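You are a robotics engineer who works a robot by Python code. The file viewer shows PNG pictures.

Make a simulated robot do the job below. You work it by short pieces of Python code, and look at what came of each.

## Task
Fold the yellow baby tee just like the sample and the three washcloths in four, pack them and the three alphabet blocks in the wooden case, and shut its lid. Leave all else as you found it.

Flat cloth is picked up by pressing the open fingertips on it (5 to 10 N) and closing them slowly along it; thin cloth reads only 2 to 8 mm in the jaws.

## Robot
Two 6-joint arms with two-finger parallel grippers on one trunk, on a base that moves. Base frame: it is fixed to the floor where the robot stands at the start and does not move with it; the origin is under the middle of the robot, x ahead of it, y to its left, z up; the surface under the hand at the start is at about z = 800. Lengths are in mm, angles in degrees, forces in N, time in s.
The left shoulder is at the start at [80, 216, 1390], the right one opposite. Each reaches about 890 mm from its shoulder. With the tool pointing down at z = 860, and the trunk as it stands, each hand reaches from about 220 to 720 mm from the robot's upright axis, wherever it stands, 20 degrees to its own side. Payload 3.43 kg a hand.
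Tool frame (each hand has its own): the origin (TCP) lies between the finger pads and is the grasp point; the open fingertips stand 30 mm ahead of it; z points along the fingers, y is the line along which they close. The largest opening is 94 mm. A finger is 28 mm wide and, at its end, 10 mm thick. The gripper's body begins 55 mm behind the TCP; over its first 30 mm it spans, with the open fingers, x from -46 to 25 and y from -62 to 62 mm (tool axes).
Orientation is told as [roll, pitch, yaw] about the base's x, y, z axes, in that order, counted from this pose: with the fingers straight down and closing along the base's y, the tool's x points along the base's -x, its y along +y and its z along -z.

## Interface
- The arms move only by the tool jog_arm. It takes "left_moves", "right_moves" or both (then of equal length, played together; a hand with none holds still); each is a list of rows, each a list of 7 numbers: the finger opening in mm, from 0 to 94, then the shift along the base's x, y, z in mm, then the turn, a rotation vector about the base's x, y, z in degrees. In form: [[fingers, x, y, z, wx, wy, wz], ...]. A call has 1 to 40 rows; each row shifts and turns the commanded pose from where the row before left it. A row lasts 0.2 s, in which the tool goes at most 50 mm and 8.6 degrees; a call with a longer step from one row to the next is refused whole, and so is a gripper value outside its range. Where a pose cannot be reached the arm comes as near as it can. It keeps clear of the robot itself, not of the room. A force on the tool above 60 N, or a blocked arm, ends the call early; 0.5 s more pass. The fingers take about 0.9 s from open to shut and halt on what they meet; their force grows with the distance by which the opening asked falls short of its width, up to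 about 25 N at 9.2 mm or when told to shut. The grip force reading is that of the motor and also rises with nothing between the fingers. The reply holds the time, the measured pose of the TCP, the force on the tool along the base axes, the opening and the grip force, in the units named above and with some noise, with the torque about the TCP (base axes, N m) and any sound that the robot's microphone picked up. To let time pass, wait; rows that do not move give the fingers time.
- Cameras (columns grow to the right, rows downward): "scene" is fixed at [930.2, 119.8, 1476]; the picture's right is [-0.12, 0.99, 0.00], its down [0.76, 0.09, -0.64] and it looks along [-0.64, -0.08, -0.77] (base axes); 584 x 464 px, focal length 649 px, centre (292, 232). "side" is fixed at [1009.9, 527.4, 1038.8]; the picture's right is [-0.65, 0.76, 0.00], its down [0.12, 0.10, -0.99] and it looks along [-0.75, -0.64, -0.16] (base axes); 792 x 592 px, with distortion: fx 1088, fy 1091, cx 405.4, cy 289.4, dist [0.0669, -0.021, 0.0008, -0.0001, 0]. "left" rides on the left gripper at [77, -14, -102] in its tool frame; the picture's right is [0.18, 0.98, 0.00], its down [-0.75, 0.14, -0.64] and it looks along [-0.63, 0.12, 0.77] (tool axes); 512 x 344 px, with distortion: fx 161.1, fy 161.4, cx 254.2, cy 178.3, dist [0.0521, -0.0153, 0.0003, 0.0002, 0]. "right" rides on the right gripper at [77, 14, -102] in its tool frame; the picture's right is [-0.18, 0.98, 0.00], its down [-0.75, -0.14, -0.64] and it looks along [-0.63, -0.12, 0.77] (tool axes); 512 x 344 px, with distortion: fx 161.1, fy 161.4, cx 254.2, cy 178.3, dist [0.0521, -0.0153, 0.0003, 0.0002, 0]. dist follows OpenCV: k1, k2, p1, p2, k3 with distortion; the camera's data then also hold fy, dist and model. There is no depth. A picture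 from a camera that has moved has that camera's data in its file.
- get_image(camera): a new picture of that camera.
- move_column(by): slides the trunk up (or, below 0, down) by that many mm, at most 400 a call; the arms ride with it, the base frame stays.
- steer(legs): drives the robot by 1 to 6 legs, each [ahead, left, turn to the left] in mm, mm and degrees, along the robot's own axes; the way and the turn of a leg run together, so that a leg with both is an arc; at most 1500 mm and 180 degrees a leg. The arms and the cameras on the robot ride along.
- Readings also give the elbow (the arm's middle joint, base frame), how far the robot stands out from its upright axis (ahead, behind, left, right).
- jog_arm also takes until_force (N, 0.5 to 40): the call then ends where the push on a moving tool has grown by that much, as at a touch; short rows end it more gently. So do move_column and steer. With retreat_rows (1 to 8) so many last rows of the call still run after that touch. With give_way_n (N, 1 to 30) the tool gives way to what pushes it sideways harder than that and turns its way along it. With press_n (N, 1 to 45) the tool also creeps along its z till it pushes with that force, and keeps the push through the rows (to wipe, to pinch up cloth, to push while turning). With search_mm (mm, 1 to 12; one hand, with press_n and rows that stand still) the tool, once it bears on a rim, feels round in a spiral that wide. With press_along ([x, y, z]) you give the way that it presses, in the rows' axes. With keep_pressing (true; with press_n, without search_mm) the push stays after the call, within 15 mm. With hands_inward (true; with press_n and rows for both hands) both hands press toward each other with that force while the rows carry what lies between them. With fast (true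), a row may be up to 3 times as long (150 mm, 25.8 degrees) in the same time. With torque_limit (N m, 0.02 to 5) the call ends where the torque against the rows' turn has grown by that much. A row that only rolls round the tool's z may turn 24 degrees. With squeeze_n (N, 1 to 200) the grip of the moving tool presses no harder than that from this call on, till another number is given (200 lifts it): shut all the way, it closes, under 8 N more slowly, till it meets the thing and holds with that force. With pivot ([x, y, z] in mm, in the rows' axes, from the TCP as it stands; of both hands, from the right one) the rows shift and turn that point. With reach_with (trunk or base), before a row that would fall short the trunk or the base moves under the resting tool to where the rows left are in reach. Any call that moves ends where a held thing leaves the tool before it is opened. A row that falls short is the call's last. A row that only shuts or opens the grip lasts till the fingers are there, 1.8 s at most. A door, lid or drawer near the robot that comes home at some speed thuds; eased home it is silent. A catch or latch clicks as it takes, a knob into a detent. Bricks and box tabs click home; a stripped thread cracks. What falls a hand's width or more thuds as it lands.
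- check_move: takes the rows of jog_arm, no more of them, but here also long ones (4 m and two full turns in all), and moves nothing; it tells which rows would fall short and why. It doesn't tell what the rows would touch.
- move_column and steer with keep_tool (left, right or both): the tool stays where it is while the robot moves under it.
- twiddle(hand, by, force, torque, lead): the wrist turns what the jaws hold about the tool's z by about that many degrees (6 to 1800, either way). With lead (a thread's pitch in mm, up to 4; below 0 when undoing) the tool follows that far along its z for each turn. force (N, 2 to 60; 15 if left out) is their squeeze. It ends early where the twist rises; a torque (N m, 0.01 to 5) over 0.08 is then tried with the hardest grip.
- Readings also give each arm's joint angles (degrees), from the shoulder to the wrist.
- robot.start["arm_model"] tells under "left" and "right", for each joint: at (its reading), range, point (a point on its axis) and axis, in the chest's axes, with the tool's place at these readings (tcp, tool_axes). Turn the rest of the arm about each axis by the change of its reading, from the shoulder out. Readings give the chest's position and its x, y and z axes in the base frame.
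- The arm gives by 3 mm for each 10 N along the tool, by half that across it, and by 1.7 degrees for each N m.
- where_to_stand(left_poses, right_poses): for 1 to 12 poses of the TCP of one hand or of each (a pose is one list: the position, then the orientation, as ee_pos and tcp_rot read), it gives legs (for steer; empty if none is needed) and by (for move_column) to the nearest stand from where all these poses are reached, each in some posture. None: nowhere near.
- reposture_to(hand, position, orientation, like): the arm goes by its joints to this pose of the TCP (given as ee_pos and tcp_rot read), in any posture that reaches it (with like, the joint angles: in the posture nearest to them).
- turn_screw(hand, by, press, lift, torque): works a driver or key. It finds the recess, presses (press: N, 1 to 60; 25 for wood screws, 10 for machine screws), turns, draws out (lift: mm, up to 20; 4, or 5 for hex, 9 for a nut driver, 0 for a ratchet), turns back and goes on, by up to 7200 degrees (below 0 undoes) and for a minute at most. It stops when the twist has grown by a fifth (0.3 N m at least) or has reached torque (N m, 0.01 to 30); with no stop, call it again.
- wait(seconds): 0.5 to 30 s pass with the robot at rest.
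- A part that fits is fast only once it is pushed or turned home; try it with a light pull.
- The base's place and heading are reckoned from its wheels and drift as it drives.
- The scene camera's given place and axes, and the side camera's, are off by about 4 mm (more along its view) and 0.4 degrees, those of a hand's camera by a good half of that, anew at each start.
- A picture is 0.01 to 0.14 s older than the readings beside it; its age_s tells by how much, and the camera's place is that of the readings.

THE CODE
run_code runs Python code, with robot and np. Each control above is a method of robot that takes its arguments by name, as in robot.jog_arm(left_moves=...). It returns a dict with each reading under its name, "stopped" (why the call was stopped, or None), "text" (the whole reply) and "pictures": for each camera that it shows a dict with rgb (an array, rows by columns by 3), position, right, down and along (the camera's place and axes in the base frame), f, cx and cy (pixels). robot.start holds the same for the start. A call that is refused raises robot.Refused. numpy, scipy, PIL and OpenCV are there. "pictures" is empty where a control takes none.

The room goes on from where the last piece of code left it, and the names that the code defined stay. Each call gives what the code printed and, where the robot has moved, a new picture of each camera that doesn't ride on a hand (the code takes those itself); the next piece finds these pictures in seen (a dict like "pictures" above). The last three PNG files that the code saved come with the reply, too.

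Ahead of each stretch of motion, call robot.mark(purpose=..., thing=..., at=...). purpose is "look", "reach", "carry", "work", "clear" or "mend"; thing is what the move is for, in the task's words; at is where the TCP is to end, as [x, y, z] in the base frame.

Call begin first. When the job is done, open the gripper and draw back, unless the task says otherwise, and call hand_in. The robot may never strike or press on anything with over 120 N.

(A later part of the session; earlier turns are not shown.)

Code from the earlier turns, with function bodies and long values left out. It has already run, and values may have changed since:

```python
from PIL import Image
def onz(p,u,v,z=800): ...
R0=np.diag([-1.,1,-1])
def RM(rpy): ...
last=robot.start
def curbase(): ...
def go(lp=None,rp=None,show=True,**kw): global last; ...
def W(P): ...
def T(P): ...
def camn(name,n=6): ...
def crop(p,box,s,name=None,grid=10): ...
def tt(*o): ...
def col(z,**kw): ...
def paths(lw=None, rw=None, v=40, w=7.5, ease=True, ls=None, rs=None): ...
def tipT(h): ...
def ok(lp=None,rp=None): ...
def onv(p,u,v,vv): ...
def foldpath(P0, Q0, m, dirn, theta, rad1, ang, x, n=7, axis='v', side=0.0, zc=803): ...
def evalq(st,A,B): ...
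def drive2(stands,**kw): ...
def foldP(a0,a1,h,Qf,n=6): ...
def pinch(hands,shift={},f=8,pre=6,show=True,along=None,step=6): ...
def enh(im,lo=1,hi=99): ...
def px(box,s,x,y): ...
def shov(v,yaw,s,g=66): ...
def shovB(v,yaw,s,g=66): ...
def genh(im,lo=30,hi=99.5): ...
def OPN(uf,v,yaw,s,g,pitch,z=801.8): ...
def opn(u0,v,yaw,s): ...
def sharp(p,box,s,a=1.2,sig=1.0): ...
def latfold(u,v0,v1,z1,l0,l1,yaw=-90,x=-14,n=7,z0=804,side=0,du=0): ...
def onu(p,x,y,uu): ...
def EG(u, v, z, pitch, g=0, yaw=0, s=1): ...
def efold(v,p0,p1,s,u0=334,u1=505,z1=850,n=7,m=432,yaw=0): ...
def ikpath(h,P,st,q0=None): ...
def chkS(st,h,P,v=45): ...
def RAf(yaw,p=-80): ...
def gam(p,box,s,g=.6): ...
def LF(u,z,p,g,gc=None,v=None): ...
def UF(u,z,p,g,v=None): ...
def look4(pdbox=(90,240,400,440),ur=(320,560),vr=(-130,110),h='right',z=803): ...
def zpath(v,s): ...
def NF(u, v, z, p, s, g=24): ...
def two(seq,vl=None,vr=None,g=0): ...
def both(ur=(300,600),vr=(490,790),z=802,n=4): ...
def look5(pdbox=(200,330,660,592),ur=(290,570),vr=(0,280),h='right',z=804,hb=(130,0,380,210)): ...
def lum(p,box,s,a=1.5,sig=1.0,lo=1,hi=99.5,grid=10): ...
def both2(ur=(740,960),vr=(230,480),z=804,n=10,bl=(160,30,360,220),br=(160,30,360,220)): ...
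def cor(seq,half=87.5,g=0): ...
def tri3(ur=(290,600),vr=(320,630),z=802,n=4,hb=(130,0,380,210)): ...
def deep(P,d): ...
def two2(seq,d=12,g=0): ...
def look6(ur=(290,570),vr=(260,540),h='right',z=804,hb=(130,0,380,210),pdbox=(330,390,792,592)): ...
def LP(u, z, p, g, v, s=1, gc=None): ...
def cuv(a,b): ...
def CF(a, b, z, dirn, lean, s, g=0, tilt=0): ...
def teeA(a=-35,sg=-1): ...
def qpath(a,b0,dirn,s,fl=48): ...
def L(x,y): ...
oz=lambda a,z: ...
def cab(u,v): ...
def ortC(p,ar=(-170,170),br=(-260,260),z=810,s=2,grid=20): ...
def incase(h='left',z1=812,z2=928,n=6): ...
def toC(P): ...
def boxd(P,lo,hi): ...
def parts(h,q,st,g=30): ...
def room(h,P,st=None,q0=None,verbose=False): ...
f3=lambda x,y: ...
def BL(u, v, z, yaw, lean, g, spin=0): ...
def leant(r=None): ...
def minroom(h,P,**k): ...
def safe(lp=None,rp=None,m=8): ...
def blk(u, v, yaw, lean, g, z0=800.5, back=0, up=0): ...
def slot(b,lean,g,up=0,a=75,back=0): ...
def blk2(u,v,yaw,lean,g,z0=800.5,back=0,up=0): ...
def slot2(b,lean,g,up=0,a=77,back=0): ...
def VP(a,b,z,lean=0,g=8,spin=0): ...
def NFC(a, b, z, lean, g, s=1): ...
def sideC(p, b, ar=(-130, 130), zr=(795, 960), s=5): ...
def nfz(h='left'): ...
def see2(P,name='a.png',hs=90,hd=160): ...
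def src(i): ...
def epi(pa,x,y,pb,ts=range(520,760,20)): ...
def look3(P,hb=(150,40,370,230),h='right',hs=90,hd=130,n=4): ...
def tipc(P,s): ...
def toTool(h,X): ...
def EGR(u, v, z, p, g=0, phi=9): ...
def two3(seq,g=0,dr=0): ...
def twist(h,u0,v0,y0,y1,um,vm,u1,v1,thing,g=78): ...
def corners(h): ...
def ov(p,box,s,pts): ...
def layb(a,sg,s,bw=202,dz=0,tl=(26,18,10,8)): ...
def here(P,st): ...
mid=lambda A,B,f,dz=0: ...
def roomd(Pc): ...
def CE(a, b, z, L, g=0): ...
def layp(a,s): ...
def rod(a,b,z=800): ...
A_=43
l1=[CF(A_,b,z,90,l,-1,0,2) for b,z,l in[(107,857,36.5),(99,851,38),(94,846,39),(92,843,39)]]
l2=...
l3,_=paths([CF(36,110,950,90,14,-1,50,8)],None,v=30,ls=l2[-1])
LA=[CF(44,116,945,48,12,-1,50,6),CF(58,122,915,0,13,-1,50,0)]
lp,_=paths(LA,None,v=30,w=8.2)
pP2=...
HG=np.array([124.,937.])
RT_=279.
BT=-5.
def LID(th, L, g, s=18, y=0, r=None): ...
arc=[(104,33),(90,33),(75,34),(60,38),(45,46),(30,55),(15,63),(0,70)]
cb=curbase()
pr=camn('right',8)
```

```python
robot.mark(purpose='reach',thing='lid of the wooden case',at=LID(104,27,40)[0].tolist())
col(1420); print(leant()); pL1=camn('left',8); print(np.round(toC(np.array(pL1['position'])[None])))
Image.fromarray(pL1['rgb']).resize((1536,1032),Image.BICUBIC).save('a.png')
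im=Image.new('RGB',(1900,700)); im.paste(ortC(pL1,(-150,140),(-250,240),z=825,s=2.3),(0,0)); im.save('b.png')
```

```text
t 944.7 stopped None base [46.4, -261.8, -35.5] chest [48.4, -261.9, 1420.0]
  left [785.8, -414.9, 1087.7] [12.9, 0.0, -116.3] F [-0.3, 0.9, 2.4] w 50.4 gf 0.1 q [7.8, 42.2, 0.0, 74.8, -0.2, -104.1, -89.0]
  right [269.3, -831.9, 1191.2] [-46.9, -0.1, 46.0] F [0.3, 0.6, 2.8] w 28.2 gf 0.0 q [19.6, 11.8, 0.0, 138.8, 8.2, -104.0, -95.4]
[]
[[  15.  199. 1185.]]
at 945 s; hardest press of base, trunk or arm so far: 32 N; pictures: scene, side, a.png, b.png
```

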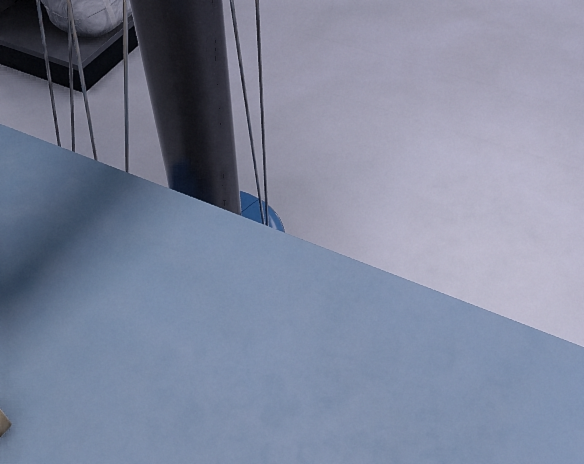

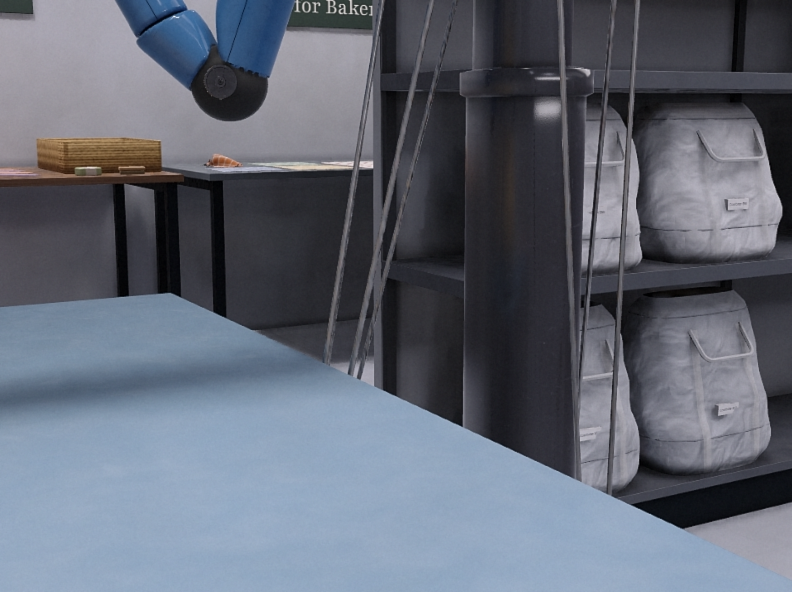

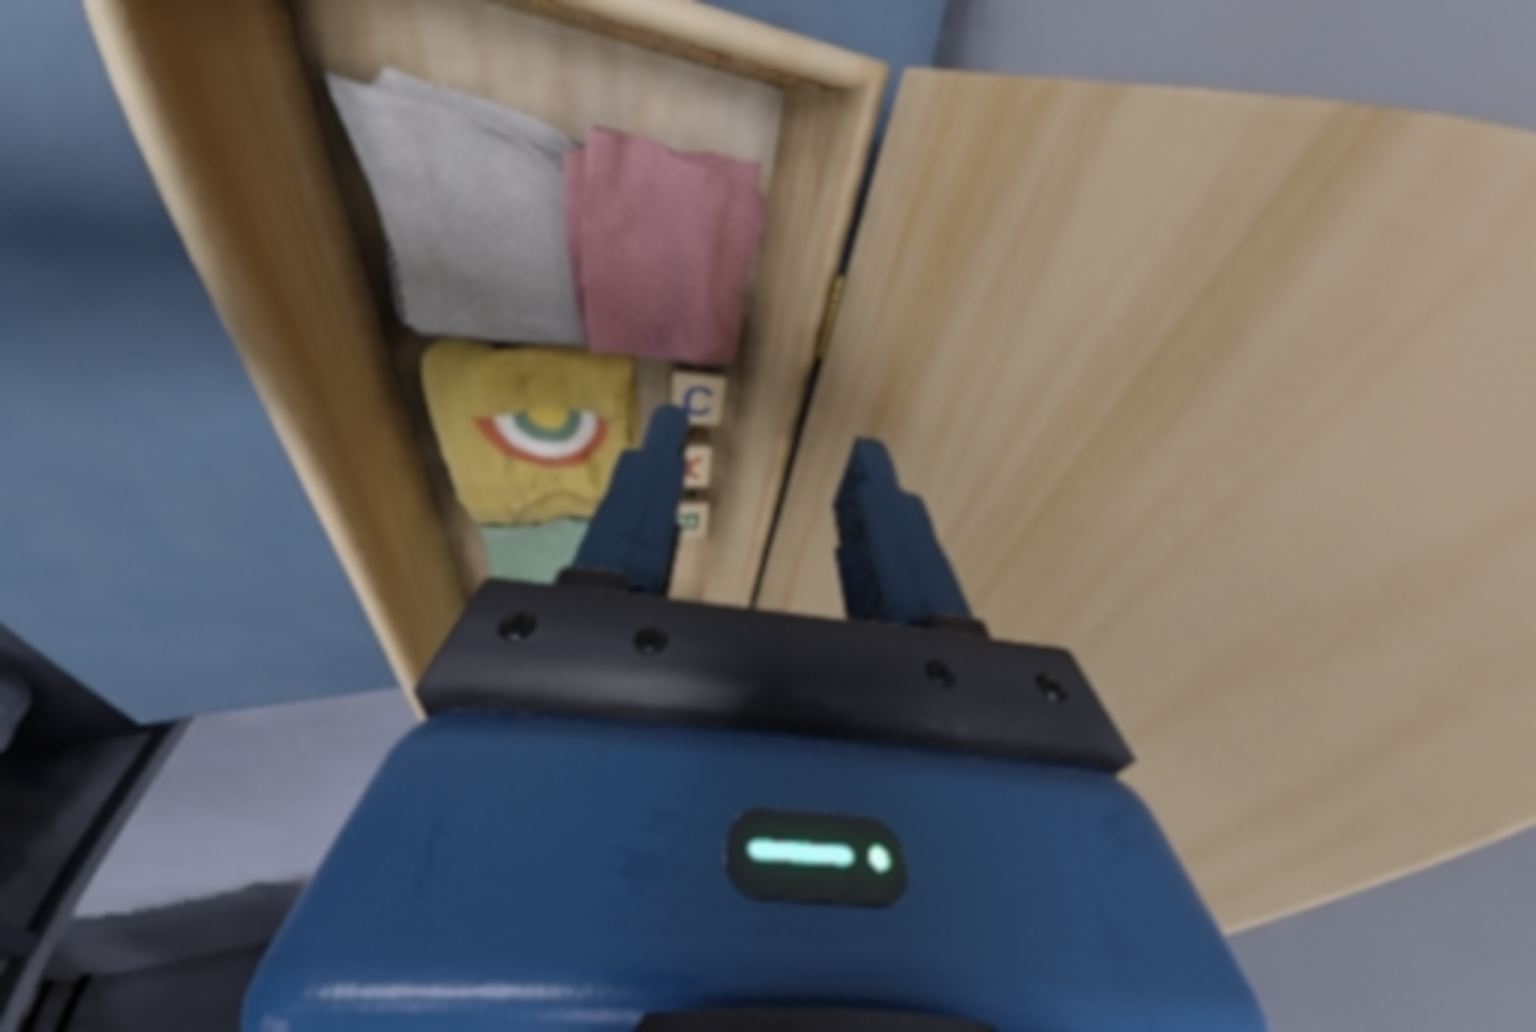

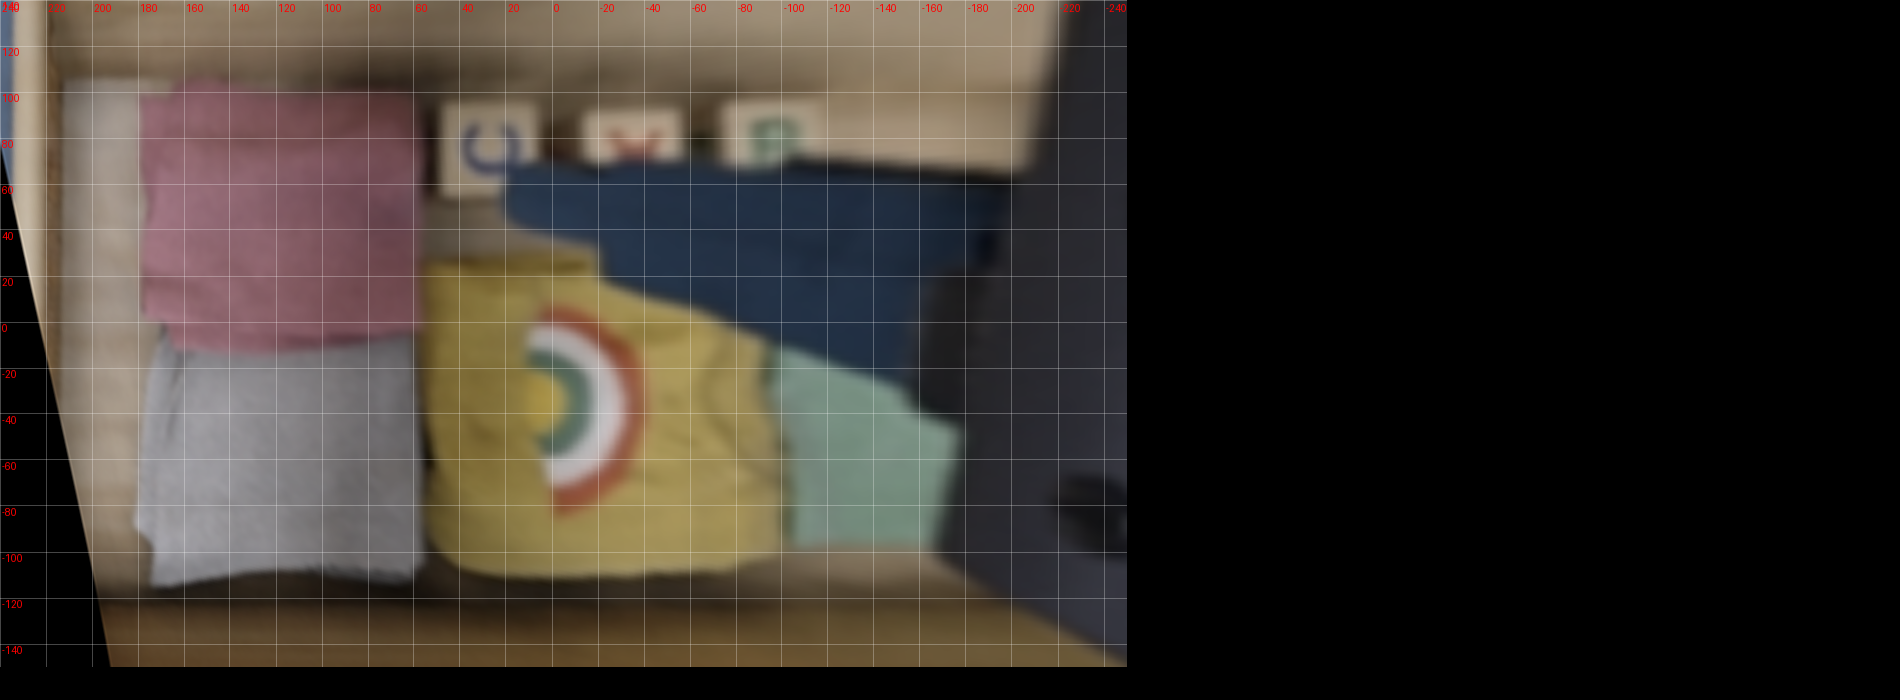

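```python
tC=lambda *a: (lambda r:(np.round(toC(W(np.array(r[0]))[None])[0],1),r[1]))(tt(*a))
print('hinge',tC((pP2,314.5,176),(pL1,272.7,119)))
LA=[CF(80,85,1150,0,22,-1,50),CF(112,40,1222,0,28,-1,50)]
LB=[LID(104,28,50,-36,0)]
lp,_=paths(LA,None,v=34,w=7); l2,_=paths(LB,None,v=30,ls=LA[-1])
if safe(lp+l2,None):
    go(lp,None,show=False); pL2=camn('left',8)
    go(l2,None); pL3=camn('left',12); print(leant())
    im=Image.new('RGB',(2000,1500)); im.paste(Image.fromarray(pL2['rgb']).resize((1000,672),Image.BICUBIC),(0,0)); im.paste(Image.fromarray(pL3['rgb']).resize((1000,672),Image.BICUBIC),(1000,0))
    im.paste(crop(pL2,(280,100,440,220),6,None,20),(0,700)); im.paste(crop(pL3,(180,60,340,190),6,None,20),(1000,700)); im.save('a.png')
```

```text
hinge (array([121.7, 108.1, 933. ]), [0.5, 0.5])
rows 11 ik err 0.0 gap 321 []
left room 10 (0, 52, 'fing', 'lid') maxerr 0
t 947.8 stopped None base [46.4, -261.8, -35.5] chest [48.3, -262.0, 1420.0]
  left [826.5, -576.3, 1267.5] [28.0, -0.1, -116.7] F [0.9, 1.1, -1.2] w 50.4 gf 0.0 q [-3.3, 68.2, 0.0, 52.1, -5.4, -92.9, -79.7]
  right [269.3, -831.9, 1191.8] [-47.0, -0.1, 46.0] F [2.2, 1.2, 2.0] w 28.2 gf 0.1 q [19.6, 11.9, 0.0, 138.8, 8.2, -104.1, -95.3]
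[]
at 948 s; hardest press of base, trunk or arm so far: 32 N; pictures: scene, side, a.png
```

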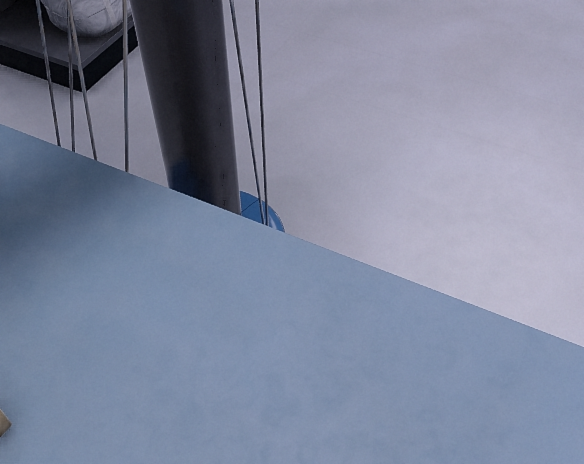

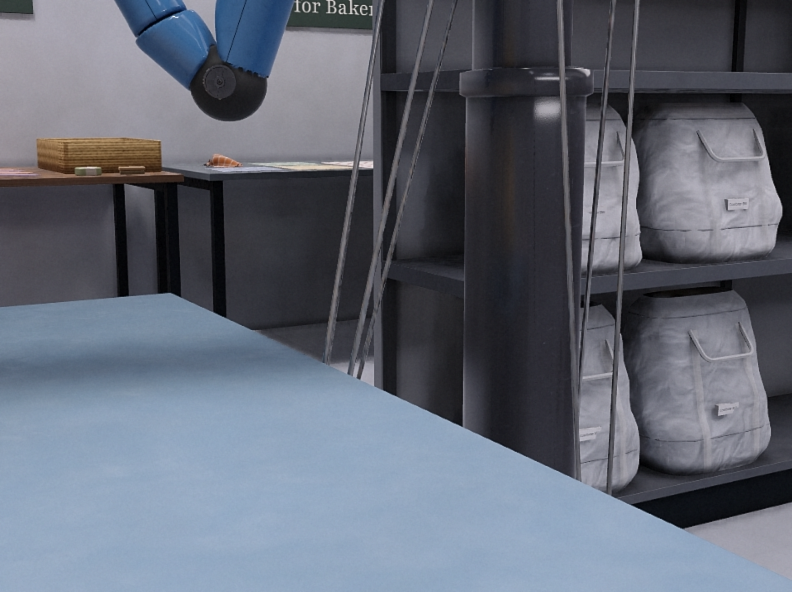

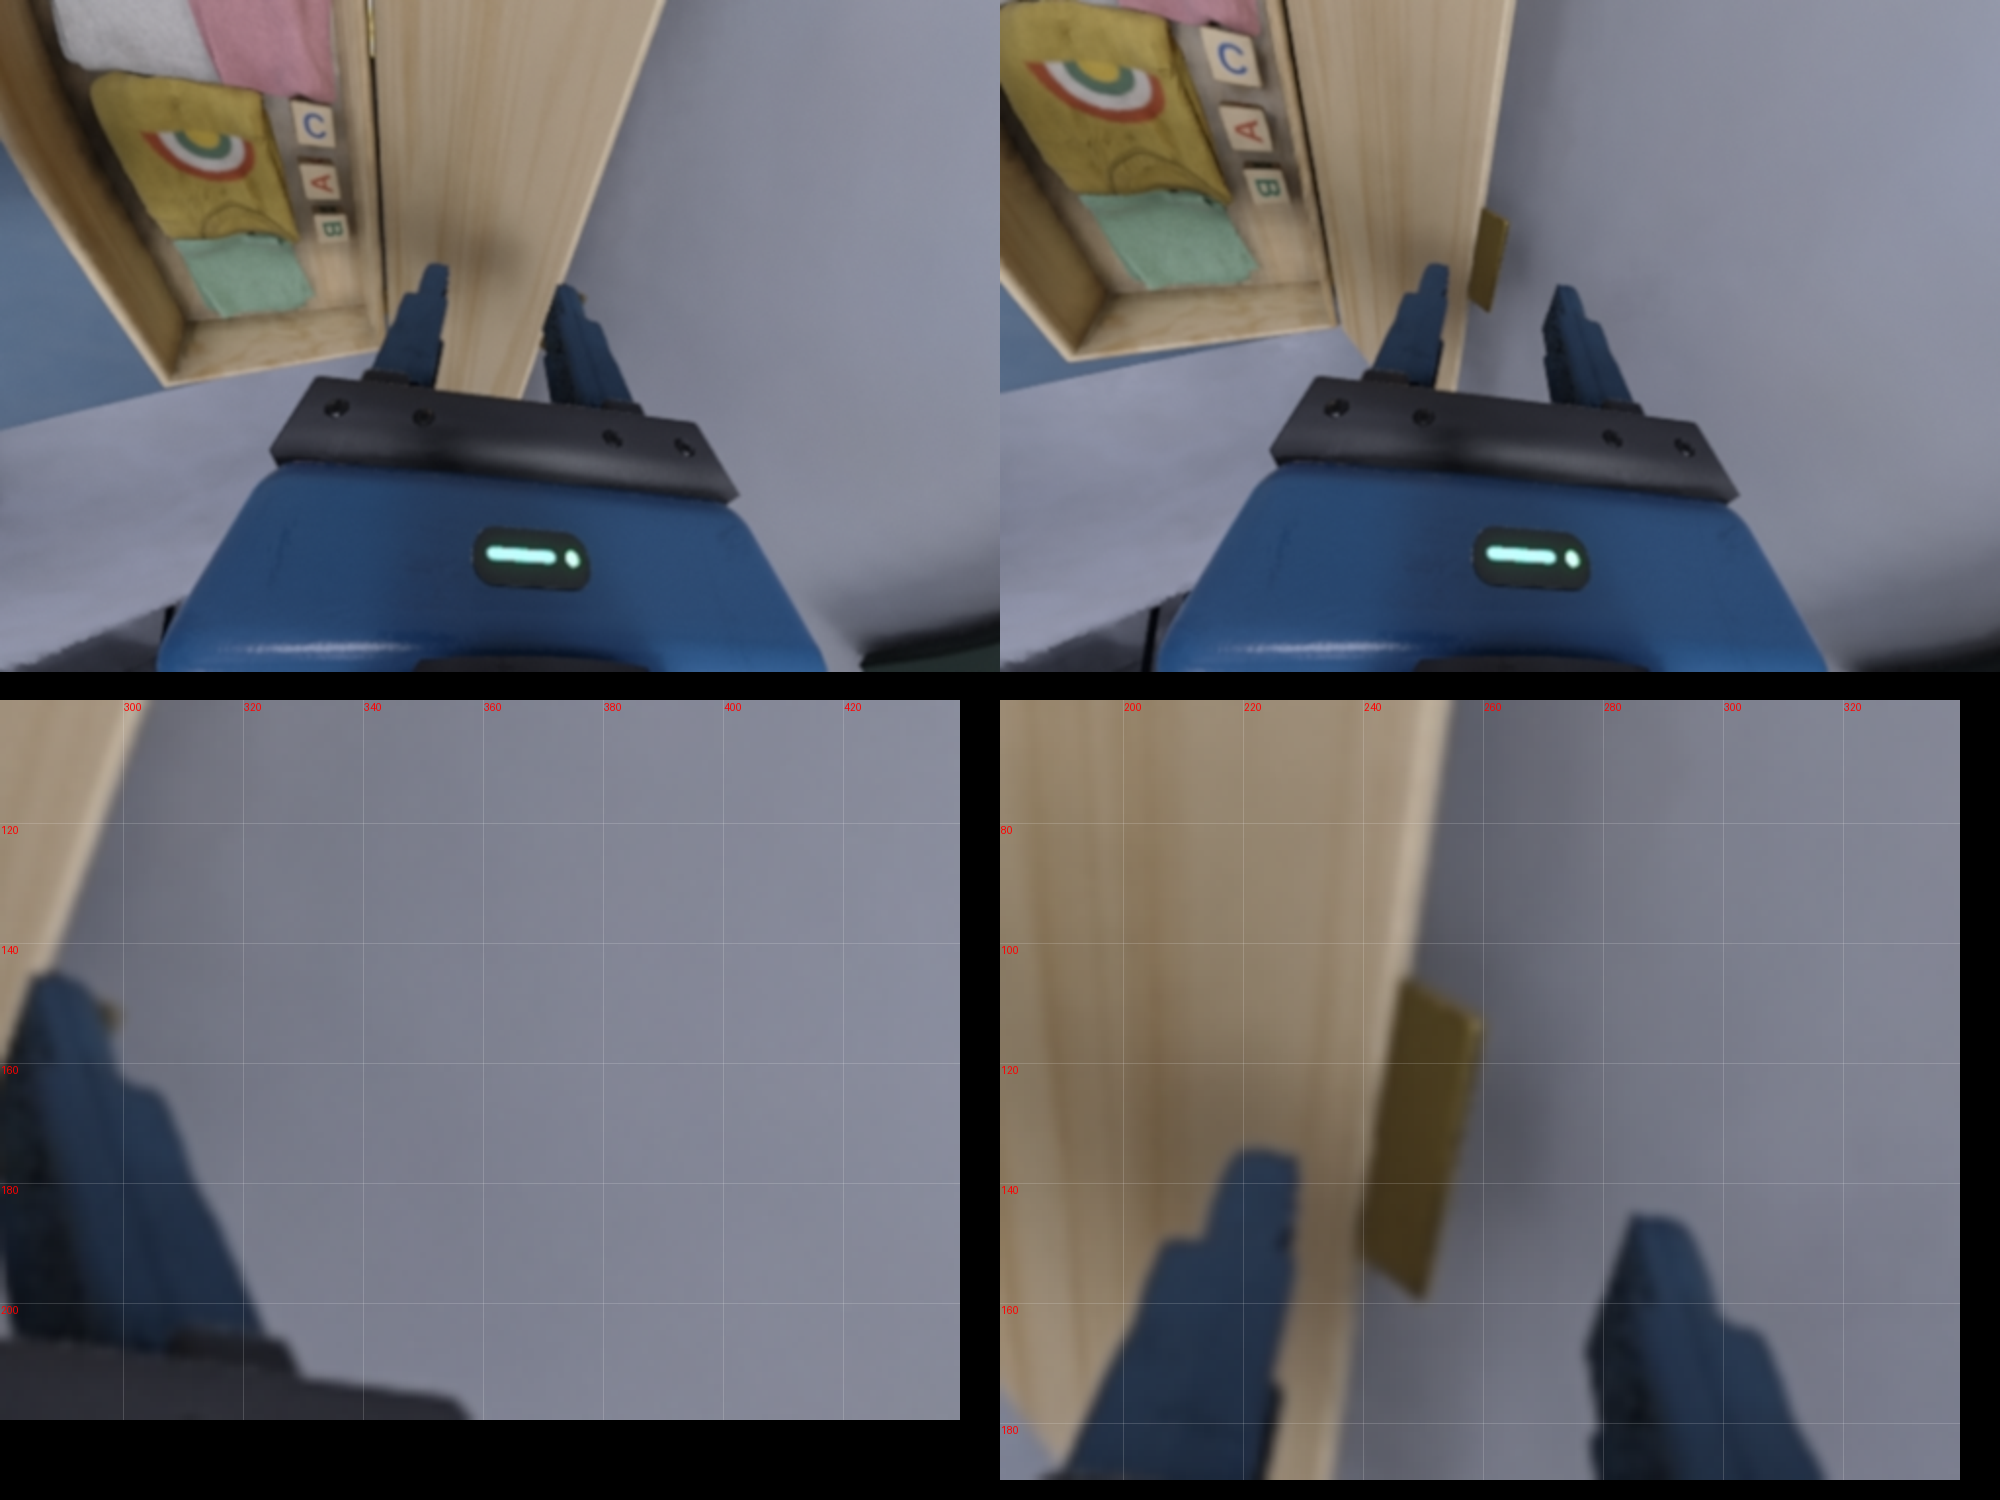

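```python
print('tab tip left',tC((pL2,298.6,151),(pL3,258.3,112.5)))
print('wall',np.round(T(onz(pr,313,4,z=0))),np.round(T(onz(pr,346,143,z=0))))
def onb(p,x,y,b):
    o=toC(np.array(p['position'])[None])[0]; q=toC(onz(p,x,y,z=o[2]-100)[None])[0]; return np.round(o+(q-o)*(b-o[1])/(q[1]-o[1]),1)
def planeAZ(p,pts):
    # a line along b seen in the picture: the ray's direction in the a-z plane
    o=toC(np.array(p['position'])[None])[0]; out=[]
    for x,y in pts:
        q=toC(onz(p,x,y,z=o[2]-100)[None])[0]-o; out.append(np.degrees(np.arctan2(q[0],-q[2])))
    return o[[0,2]],np.round(out,2)
for nm,A,B in[('lid edge outer',[(304.3,100),(288,144)],[(254.2,60),(235,188)]),('tab tip',[(299.5,151)],[(259.5,113),(250,159)])]:
    (o1,a1),(o2,a2)=planeAZ(pL2,A),planeAZ(pL3,B); d=[np.array([np.sin(np.radians(x.mean())),-np.cos(np.radians(x.mean()))]) for x in(a1,a2)]
    t=np.linalg.solve(np.c_[d[0],-d[1]],o2-o1); print(nm,a1,a2,np.round(o1+t[0]*d[0],1))
for b in(18,22,26): print(b,onb(pL3,258.3,112.5,b),onb(pL3,246.5,105.5,b),onb(pL3,249.5,159,b-58),onb(pL3,239.5,151,b-58))
print(np.round(toC(W(tipT('left'))[None]),1))
```

```text
tab tip left (array([ 195.3,   17.4, 1204. ]), [0.4, 0.4])
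wall [ 1026. -1087.     0.] [1060. -290.    0.]
lid edge outer [46.02 45.88] [28.65 28.49] [ 190.1 1186.5]
tab tip [50.76] [33.05 32.92] [ 195.1 1205.4]
18 [ 193.8   18.  1205.4] [ 189.5   18.  1185.7] [ 194.1  -40.  1205.5] [ 189.   -40.  1185.4]
22 [ 187.   22. 1216.] [ 183.    22.  1197.8] [ 190.7  -36.  1210.7] [ 185.8  -36.  1191.3]
26 [ 180.2   26.  1226.7] [ 176.5   26.  1209.9] [ 187.4  -32.  1215.9] [ 182.7  -32.  1197.2]
[[ 174.6   -5.  1239.5]]
at 948 s; hardest press of base, trunk or arm so far: 32 N; pictures: none, as the robot has not moved
```

```python
print('table far edge',np.round(T(onz(pL1,314.5,2,z=800.5))),np.round(T(onz(pL1,311.5,20,z=800.5))))
HG=np.array([122.,935.]); RT_=279.7; BT=-11.
l1,_=paths([LID(105.1,28,38,-14,11),LID(105.1,28,37,16,12)],None,v=14)
if ok(l1,None):
    r=go(l1,None,until_force=7); pL4=camn('left',6)
    if not r['stopped']:
        robot.mark(purpose='work',thing='lid of the wooden case',at=LID(0,70,14,15,-2)[0].tolist())
        l2,_=paths([LID(102,28,34,16,11),LID(99,28,28,16,8),LID(96,28,25,16,6)],None,v=12)
        r=go(l2,None,until_force=14); print(leant())
    pL5=camn('left',6)
    im=Image.new('RGB',(2000,1500)); im.paste(Image.fromarray(pL4['rgb']).resize((1000,672),Image.BICUBIC),(0,0)); im.paste(Image.fromarray(pL5['rgb']).resize((1000,672),Image.BICUBIC),(1000,0))
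    im.paste(crop(pL4,(180,80,340,210),6,None,20),(0,700)); im.paste(crop(pL5,(180,80,340,210),6,None,20),(1000,700)); im.save('a.png')
```

```text
table far edge [1041.   -5.  800.] [1043.  -27.  800.]
rows 6 ik err 0.0 gap 320 []
t 950.6 stopped None base [46.4, -261.8, -35.5] chest [48.4, -262.0, 1420.0]
  left [839.0, -589.6, 1212.4] [28.2, 0.0, -116.7] F [-0.4, 1.4, -1.1] w 37.5 gf 0.1 q [-3.6, 67.9, 0.0, 42.3, -5.8, -82.7, -78.5]
  right [269.4, -832.0, 1191.9] [-47.0, -0.1, 46.0] F [2.1, 1.1, 2.1] w 28.2 gf 0.0 q [19.6, 11.9, 0.0, 138.8, 8.2, -104.1, -95.3]
t 952.6 stopped None base [46.4, -261.8, -35.5] chest [48.2, -262.0, 1420.0]
  left [805.2, -572.3, 1223.4] [28.4, 0.1, -116.7] F [2.9, 0.5, 0.6] w 26.1 gf 0.5 q [-4.4, 60.0, 0.0, 61.3, -6.1, -93.5, -79.0]
  right [269.2, -832.0, 1191.9] [-47.0, -0.1, 46.0] F [2.1, 1.2, 2.0] w 28.2 gf 0.0 q [19.6, 11.9, 0.0, 138.8, 8.2, -104.1, -95.3]
[]
at 953 s; hardest press of base, trunk or arm so far: 32 N; pictures: scene, side, a.png
```

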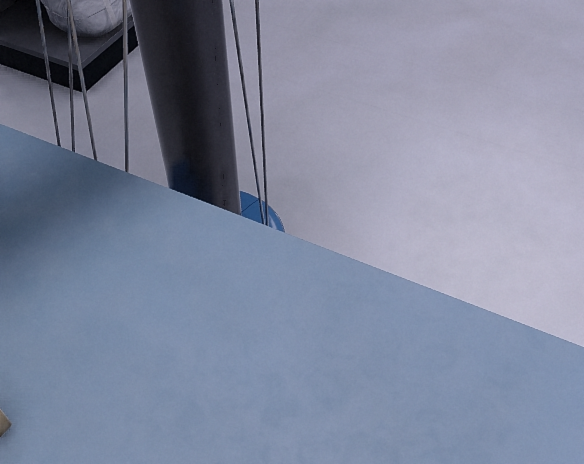

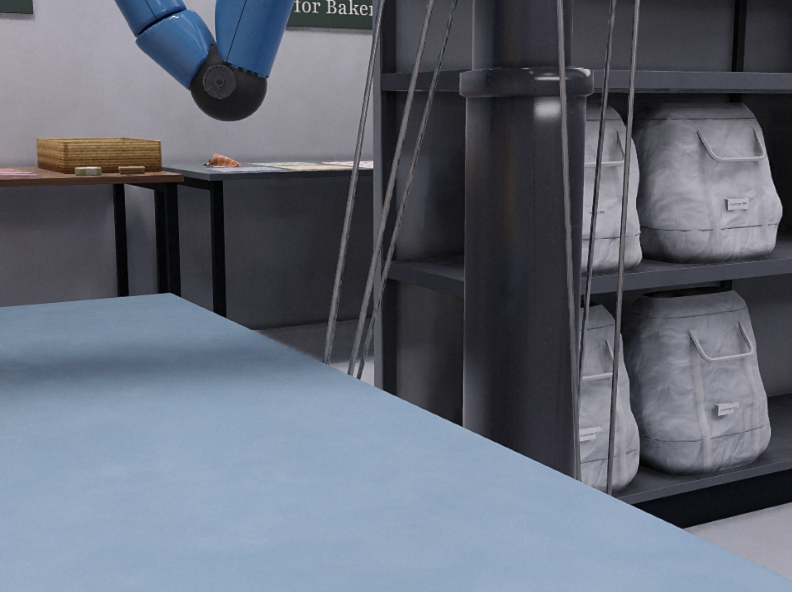

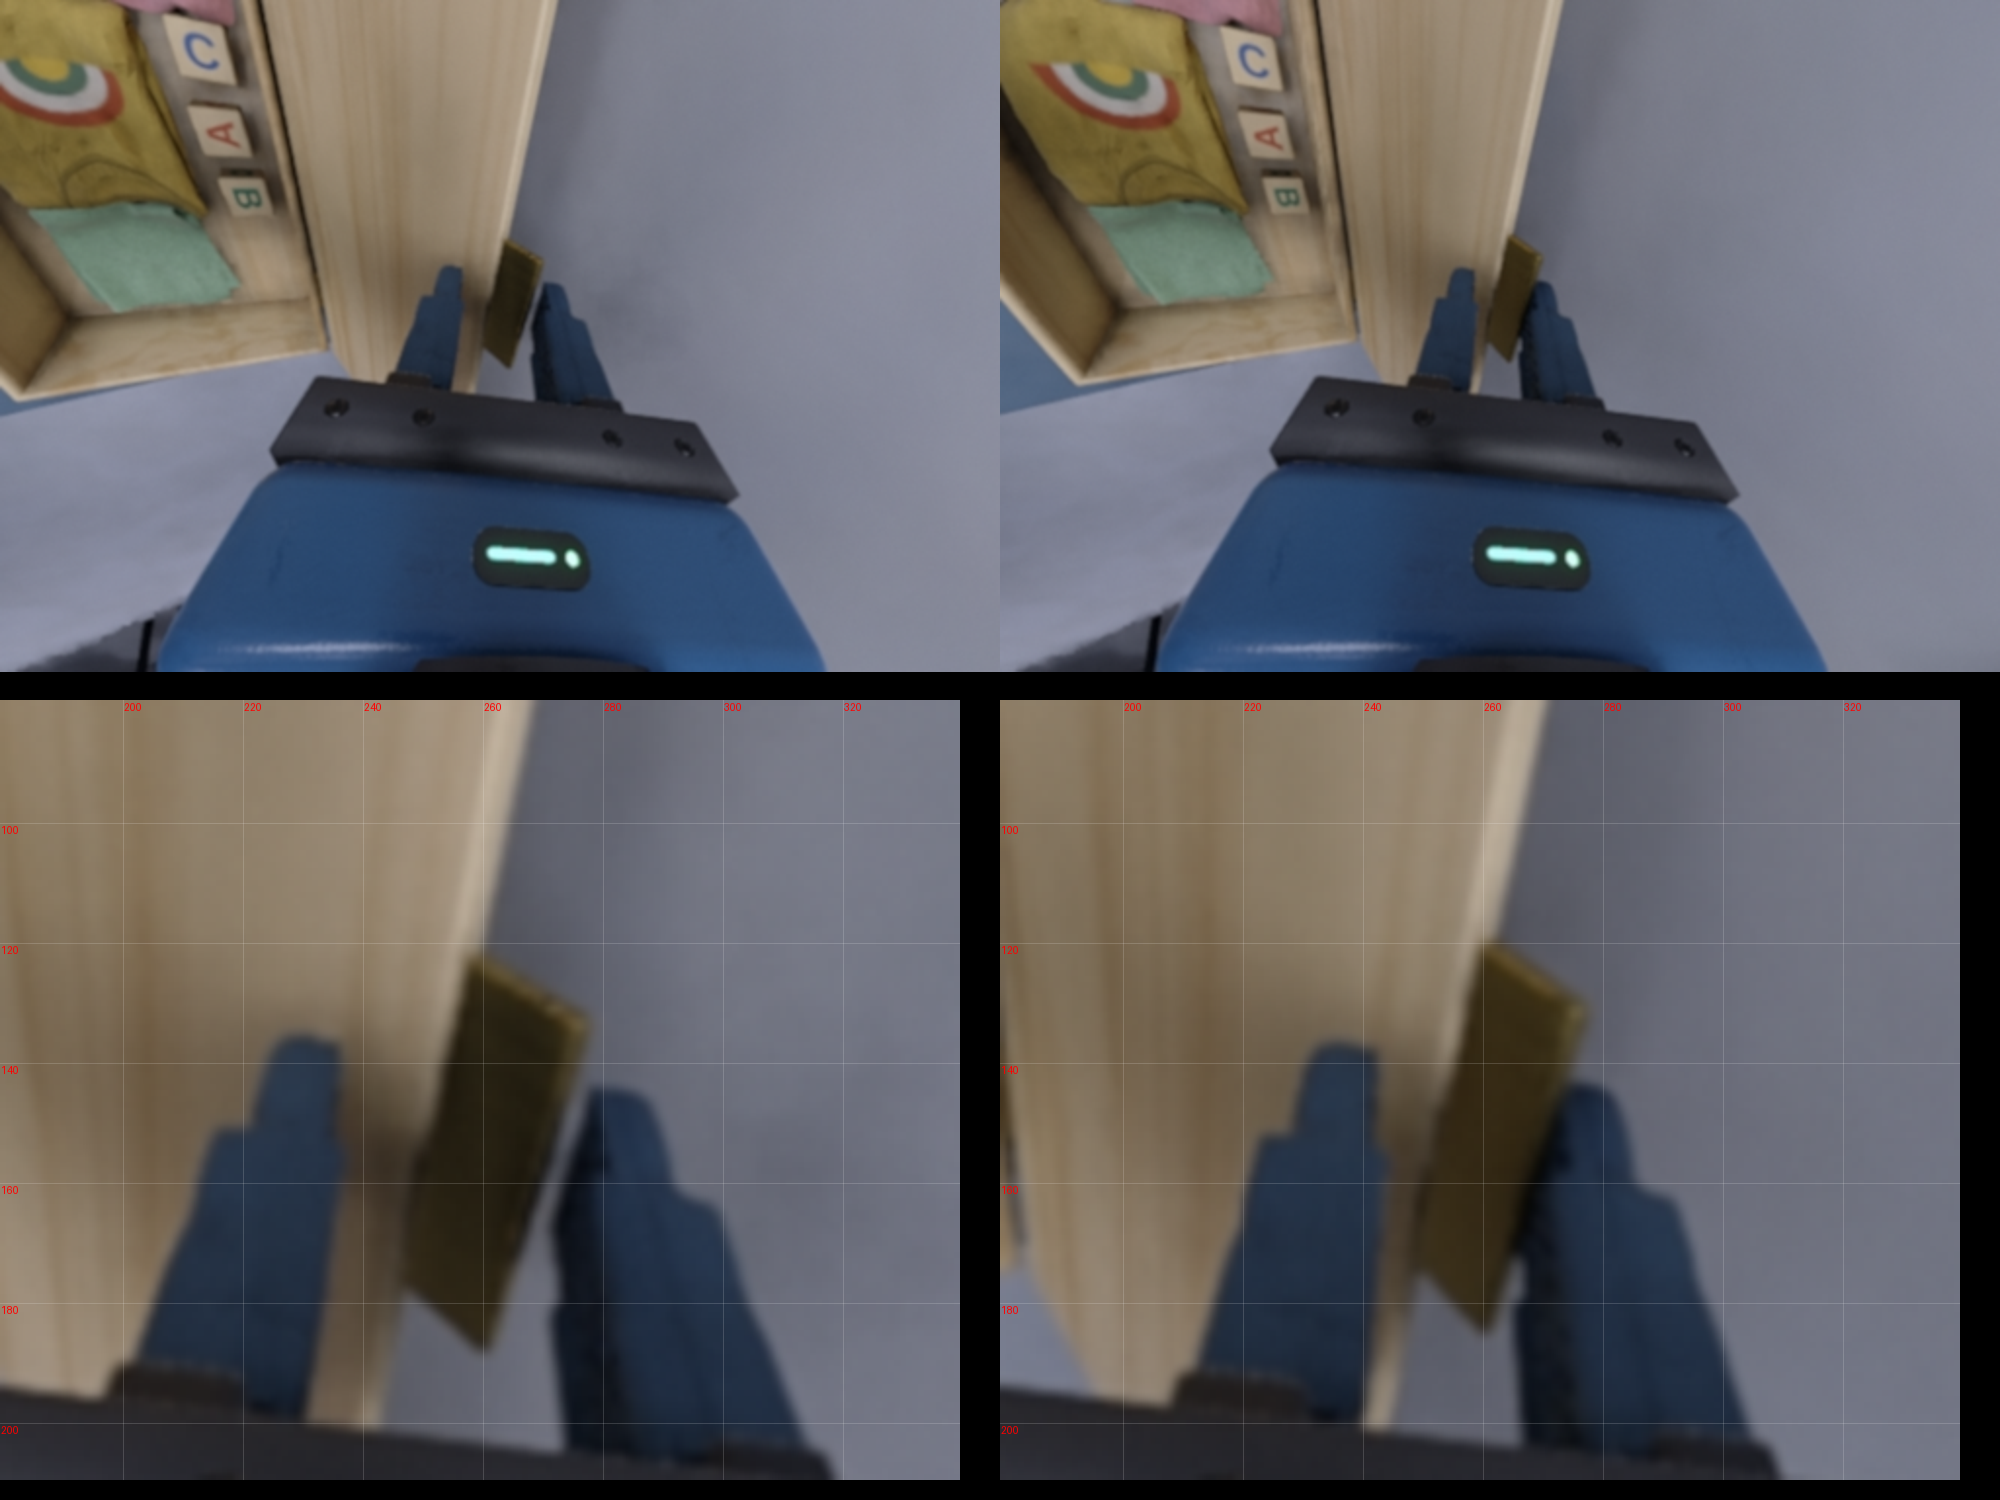

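```python
def tabin(p,x,y,b=17.5):
    P=onb(p,x,y,b); tip=np.array(last['left_ee_pos']); M_=RM(last['left_tcp_rot']).as_matrix()@R0
    tp=toC((tip+30*M_[:,2])[None])[0]; q=toC((tip+130*M_[:,2])[None])[0]; d=(q-tp)[[0,2]]/100; f=np.array([-d[1],d[0]]); v=(P-tp)[[0,2]]; h=P[[0,2]]-HG
    return dict(s=round(-v@d,1),y=round(v@f,1),r=round(np.hypot(*h),1),th=round(np.degrees(np.arctan2(h[1],-h[0])),1))
print(tabin(pL5,275.3,131.5),tabin(pL5,260,119.5))
def LM(th,L,g,s=17): return LID(th,L,g,s,.5*s*np.tan(np.radians(L-(90-th))))
lp,_=paths([LM(90,28,21),LM(82,30,18),LM(74,33,15),LM(66,36,15),LM(58,39,15),LM(50,43,15),LM(44,46,15)],None,v=20,w=5)
if ok(lp,None):
    r=go(lp,None); print(leant()); pL6=camn('left',6)
    im=Image.new('RGB',(2000,800)); im.paste(Image.fromarray(pL6['rgb']).resize((1000,672),Image.BICUBIC),(0,0)); im.paste(crop(pL6,(180,80,340,210),6,None,20),(1000,0)); im.save('a.png')
```

```text
{'s': np.float64(12.9), 'y': np.float64(12.0), 'r': np.float64(281.4), 'th': np.float64(97.3)} {'s': np.float64(-6.5), 'y': np.float64(0.3), 'r': np.float64(258.8), 'th': np.float64(97.8)}
rows 14 ik err 0.0 gap 319 []
t 955.9 stopped None base [46.4, -261.8, -35.5] chest [48.0, -261.7, 1420.0]
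  left [600.6, -470.5, 1138.9] [46.0, -0.1, -116.6] F [-1.0, 0.9, -1.5] w 14.4 gf 0.8 q [-14.5, 12.4, 0.0, 124.7, -16.3, -93.3, -74.4]
  right [269.0, -831.8, 1192.1] [-47.0, -0.1, 46.0] F [2.8, 0.4, 2.3] w 28.2 gf 0.1 q [19.6, 11.9, 0.0, 138.8, 8.2, -104.1, -95.3]
[]
at 956 s; hardest press of base, trunk or arm so far: 32 N; pictures: scene, side, a.png
```

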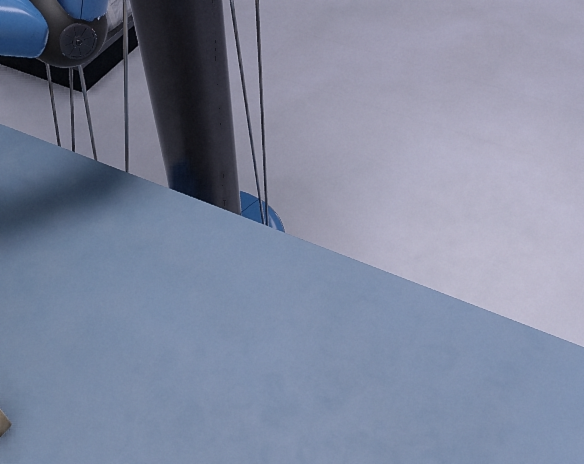

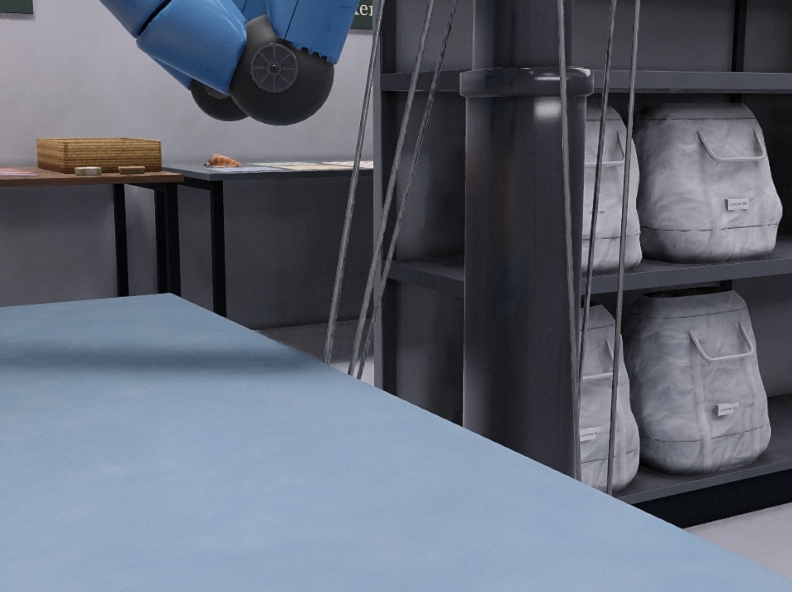

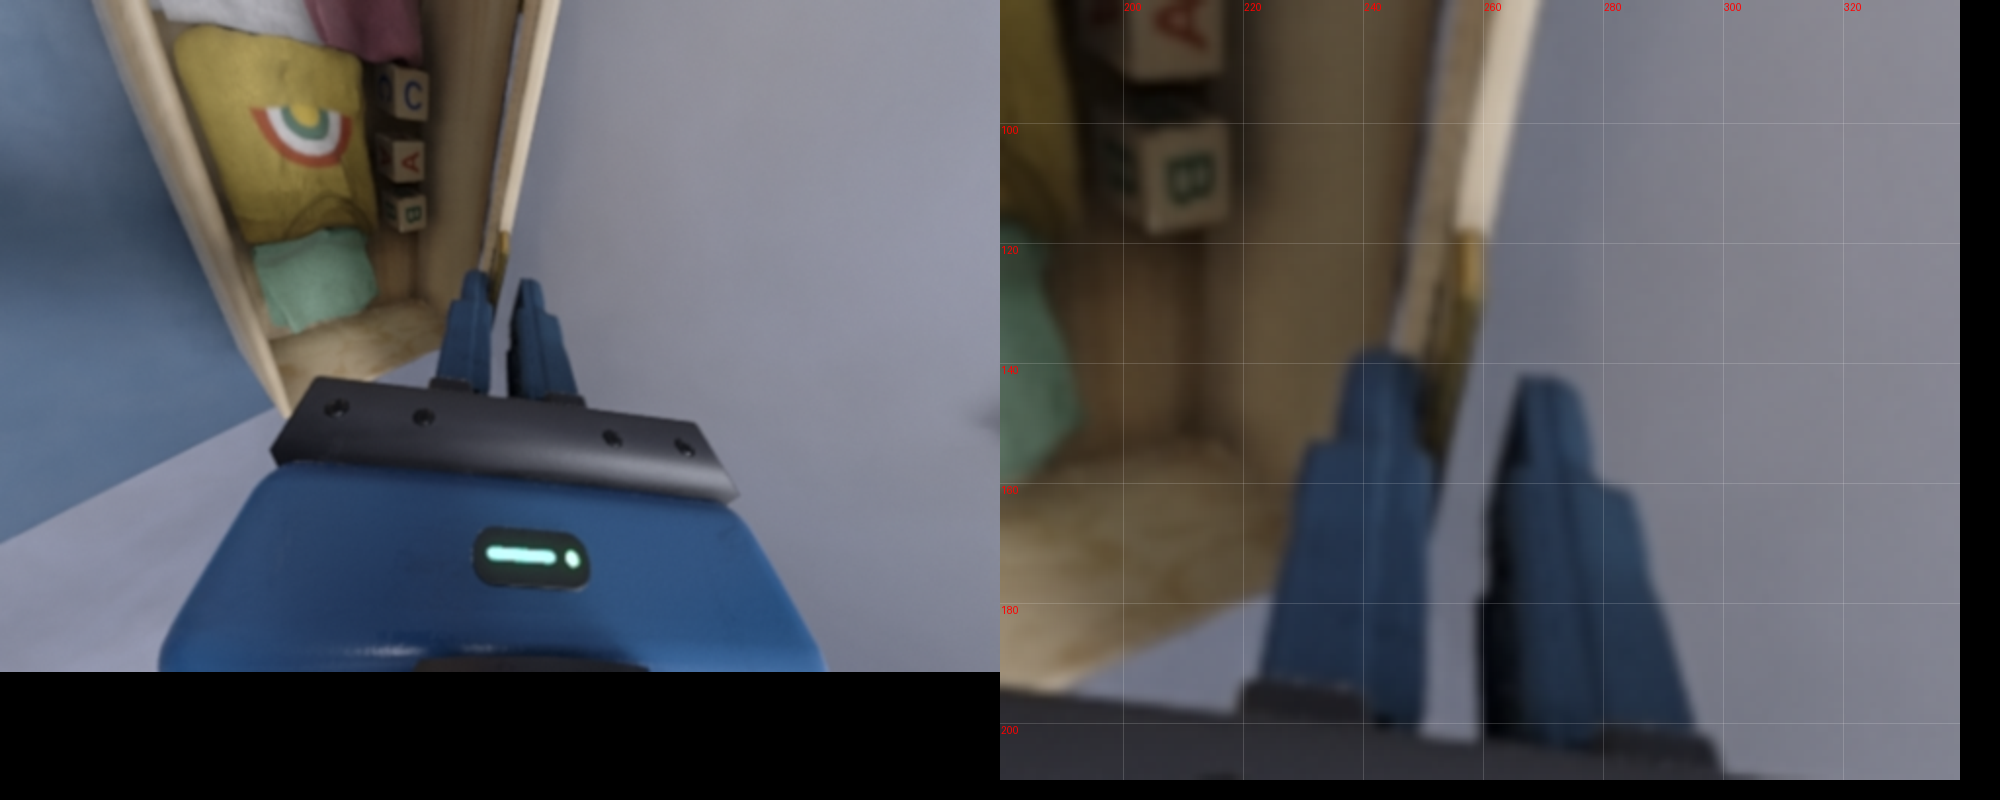

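```python
ti=tabin(pL6,258,129.5); print(ti,tabin(pL6,258,117.5))
ds=float(np.clip(17-ti['s'],-3,3)); print(ds)
s0=17+ds
lp,_=paths([LM(36,51,15,s0),LM(28,56,15,s0),LM(20,61,15,s0-.5),LM(13,66,15,s0-1),LM(7,70,15,s0-1.5)],None,v=18,w=5)
if ti['s']>9 and ok(lp,None):
    print(sorted([x[1:] for x in room('left',lp) if x[3]!='lid'])[:2])
    r=go(lp,None); print(leant()); pL7=camn('left',6)
    im=Image.new('RGB',(2000,800)); im.paste(Image.fromarray(pL7['rgb']).resize((1000,672),Image.BICUBIC),(0,0)); im.paste(crop(pL7,(180,80,340,210),6,None,20),(1000,0)); im.save('a.png')
```

```text
{'s': np.float64(15.1), 'y': np.float64(-1.9), 'r': np.float64(278.7), 'th': np.float64(43.6)} {'s': np.float64(-10.0), 'y': np.float64(-1.4), 'r': np.float64(253.6), 'th': np.float64(43.7)}
1.9000000000000004
rows 12 ik err 0.0 gap 277 []
[(17, 'fing', 'front'), (23, 'fing', 'front')]
t 958.7 stopped None base [46.4, -261.8, -35.5] chest [48.3, -261.9, 1420.0]
  left [530.1, -435.7, 975.3] [70.0, -0.1, -117.0] F [0.9, 0.3, -1.2] w 14.7 gf 1.0 q [-25.6, -17.2, 0.0, 110.7, -53.3, -40.6, -31.5]
  right [269.3, -831.9, 1192.0] [-47.0, -0.1, 46.0] F [2.5, 0.4, 2.1] w 28.2 gf 0.1 q [19.6, 11.9, 0.0, 138.8, 8.2, -104.1, -95.3]
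[]
at 959 s; hardest press of base, trunk or arm so far: 32 N; pictures: scene, side, a.png
```

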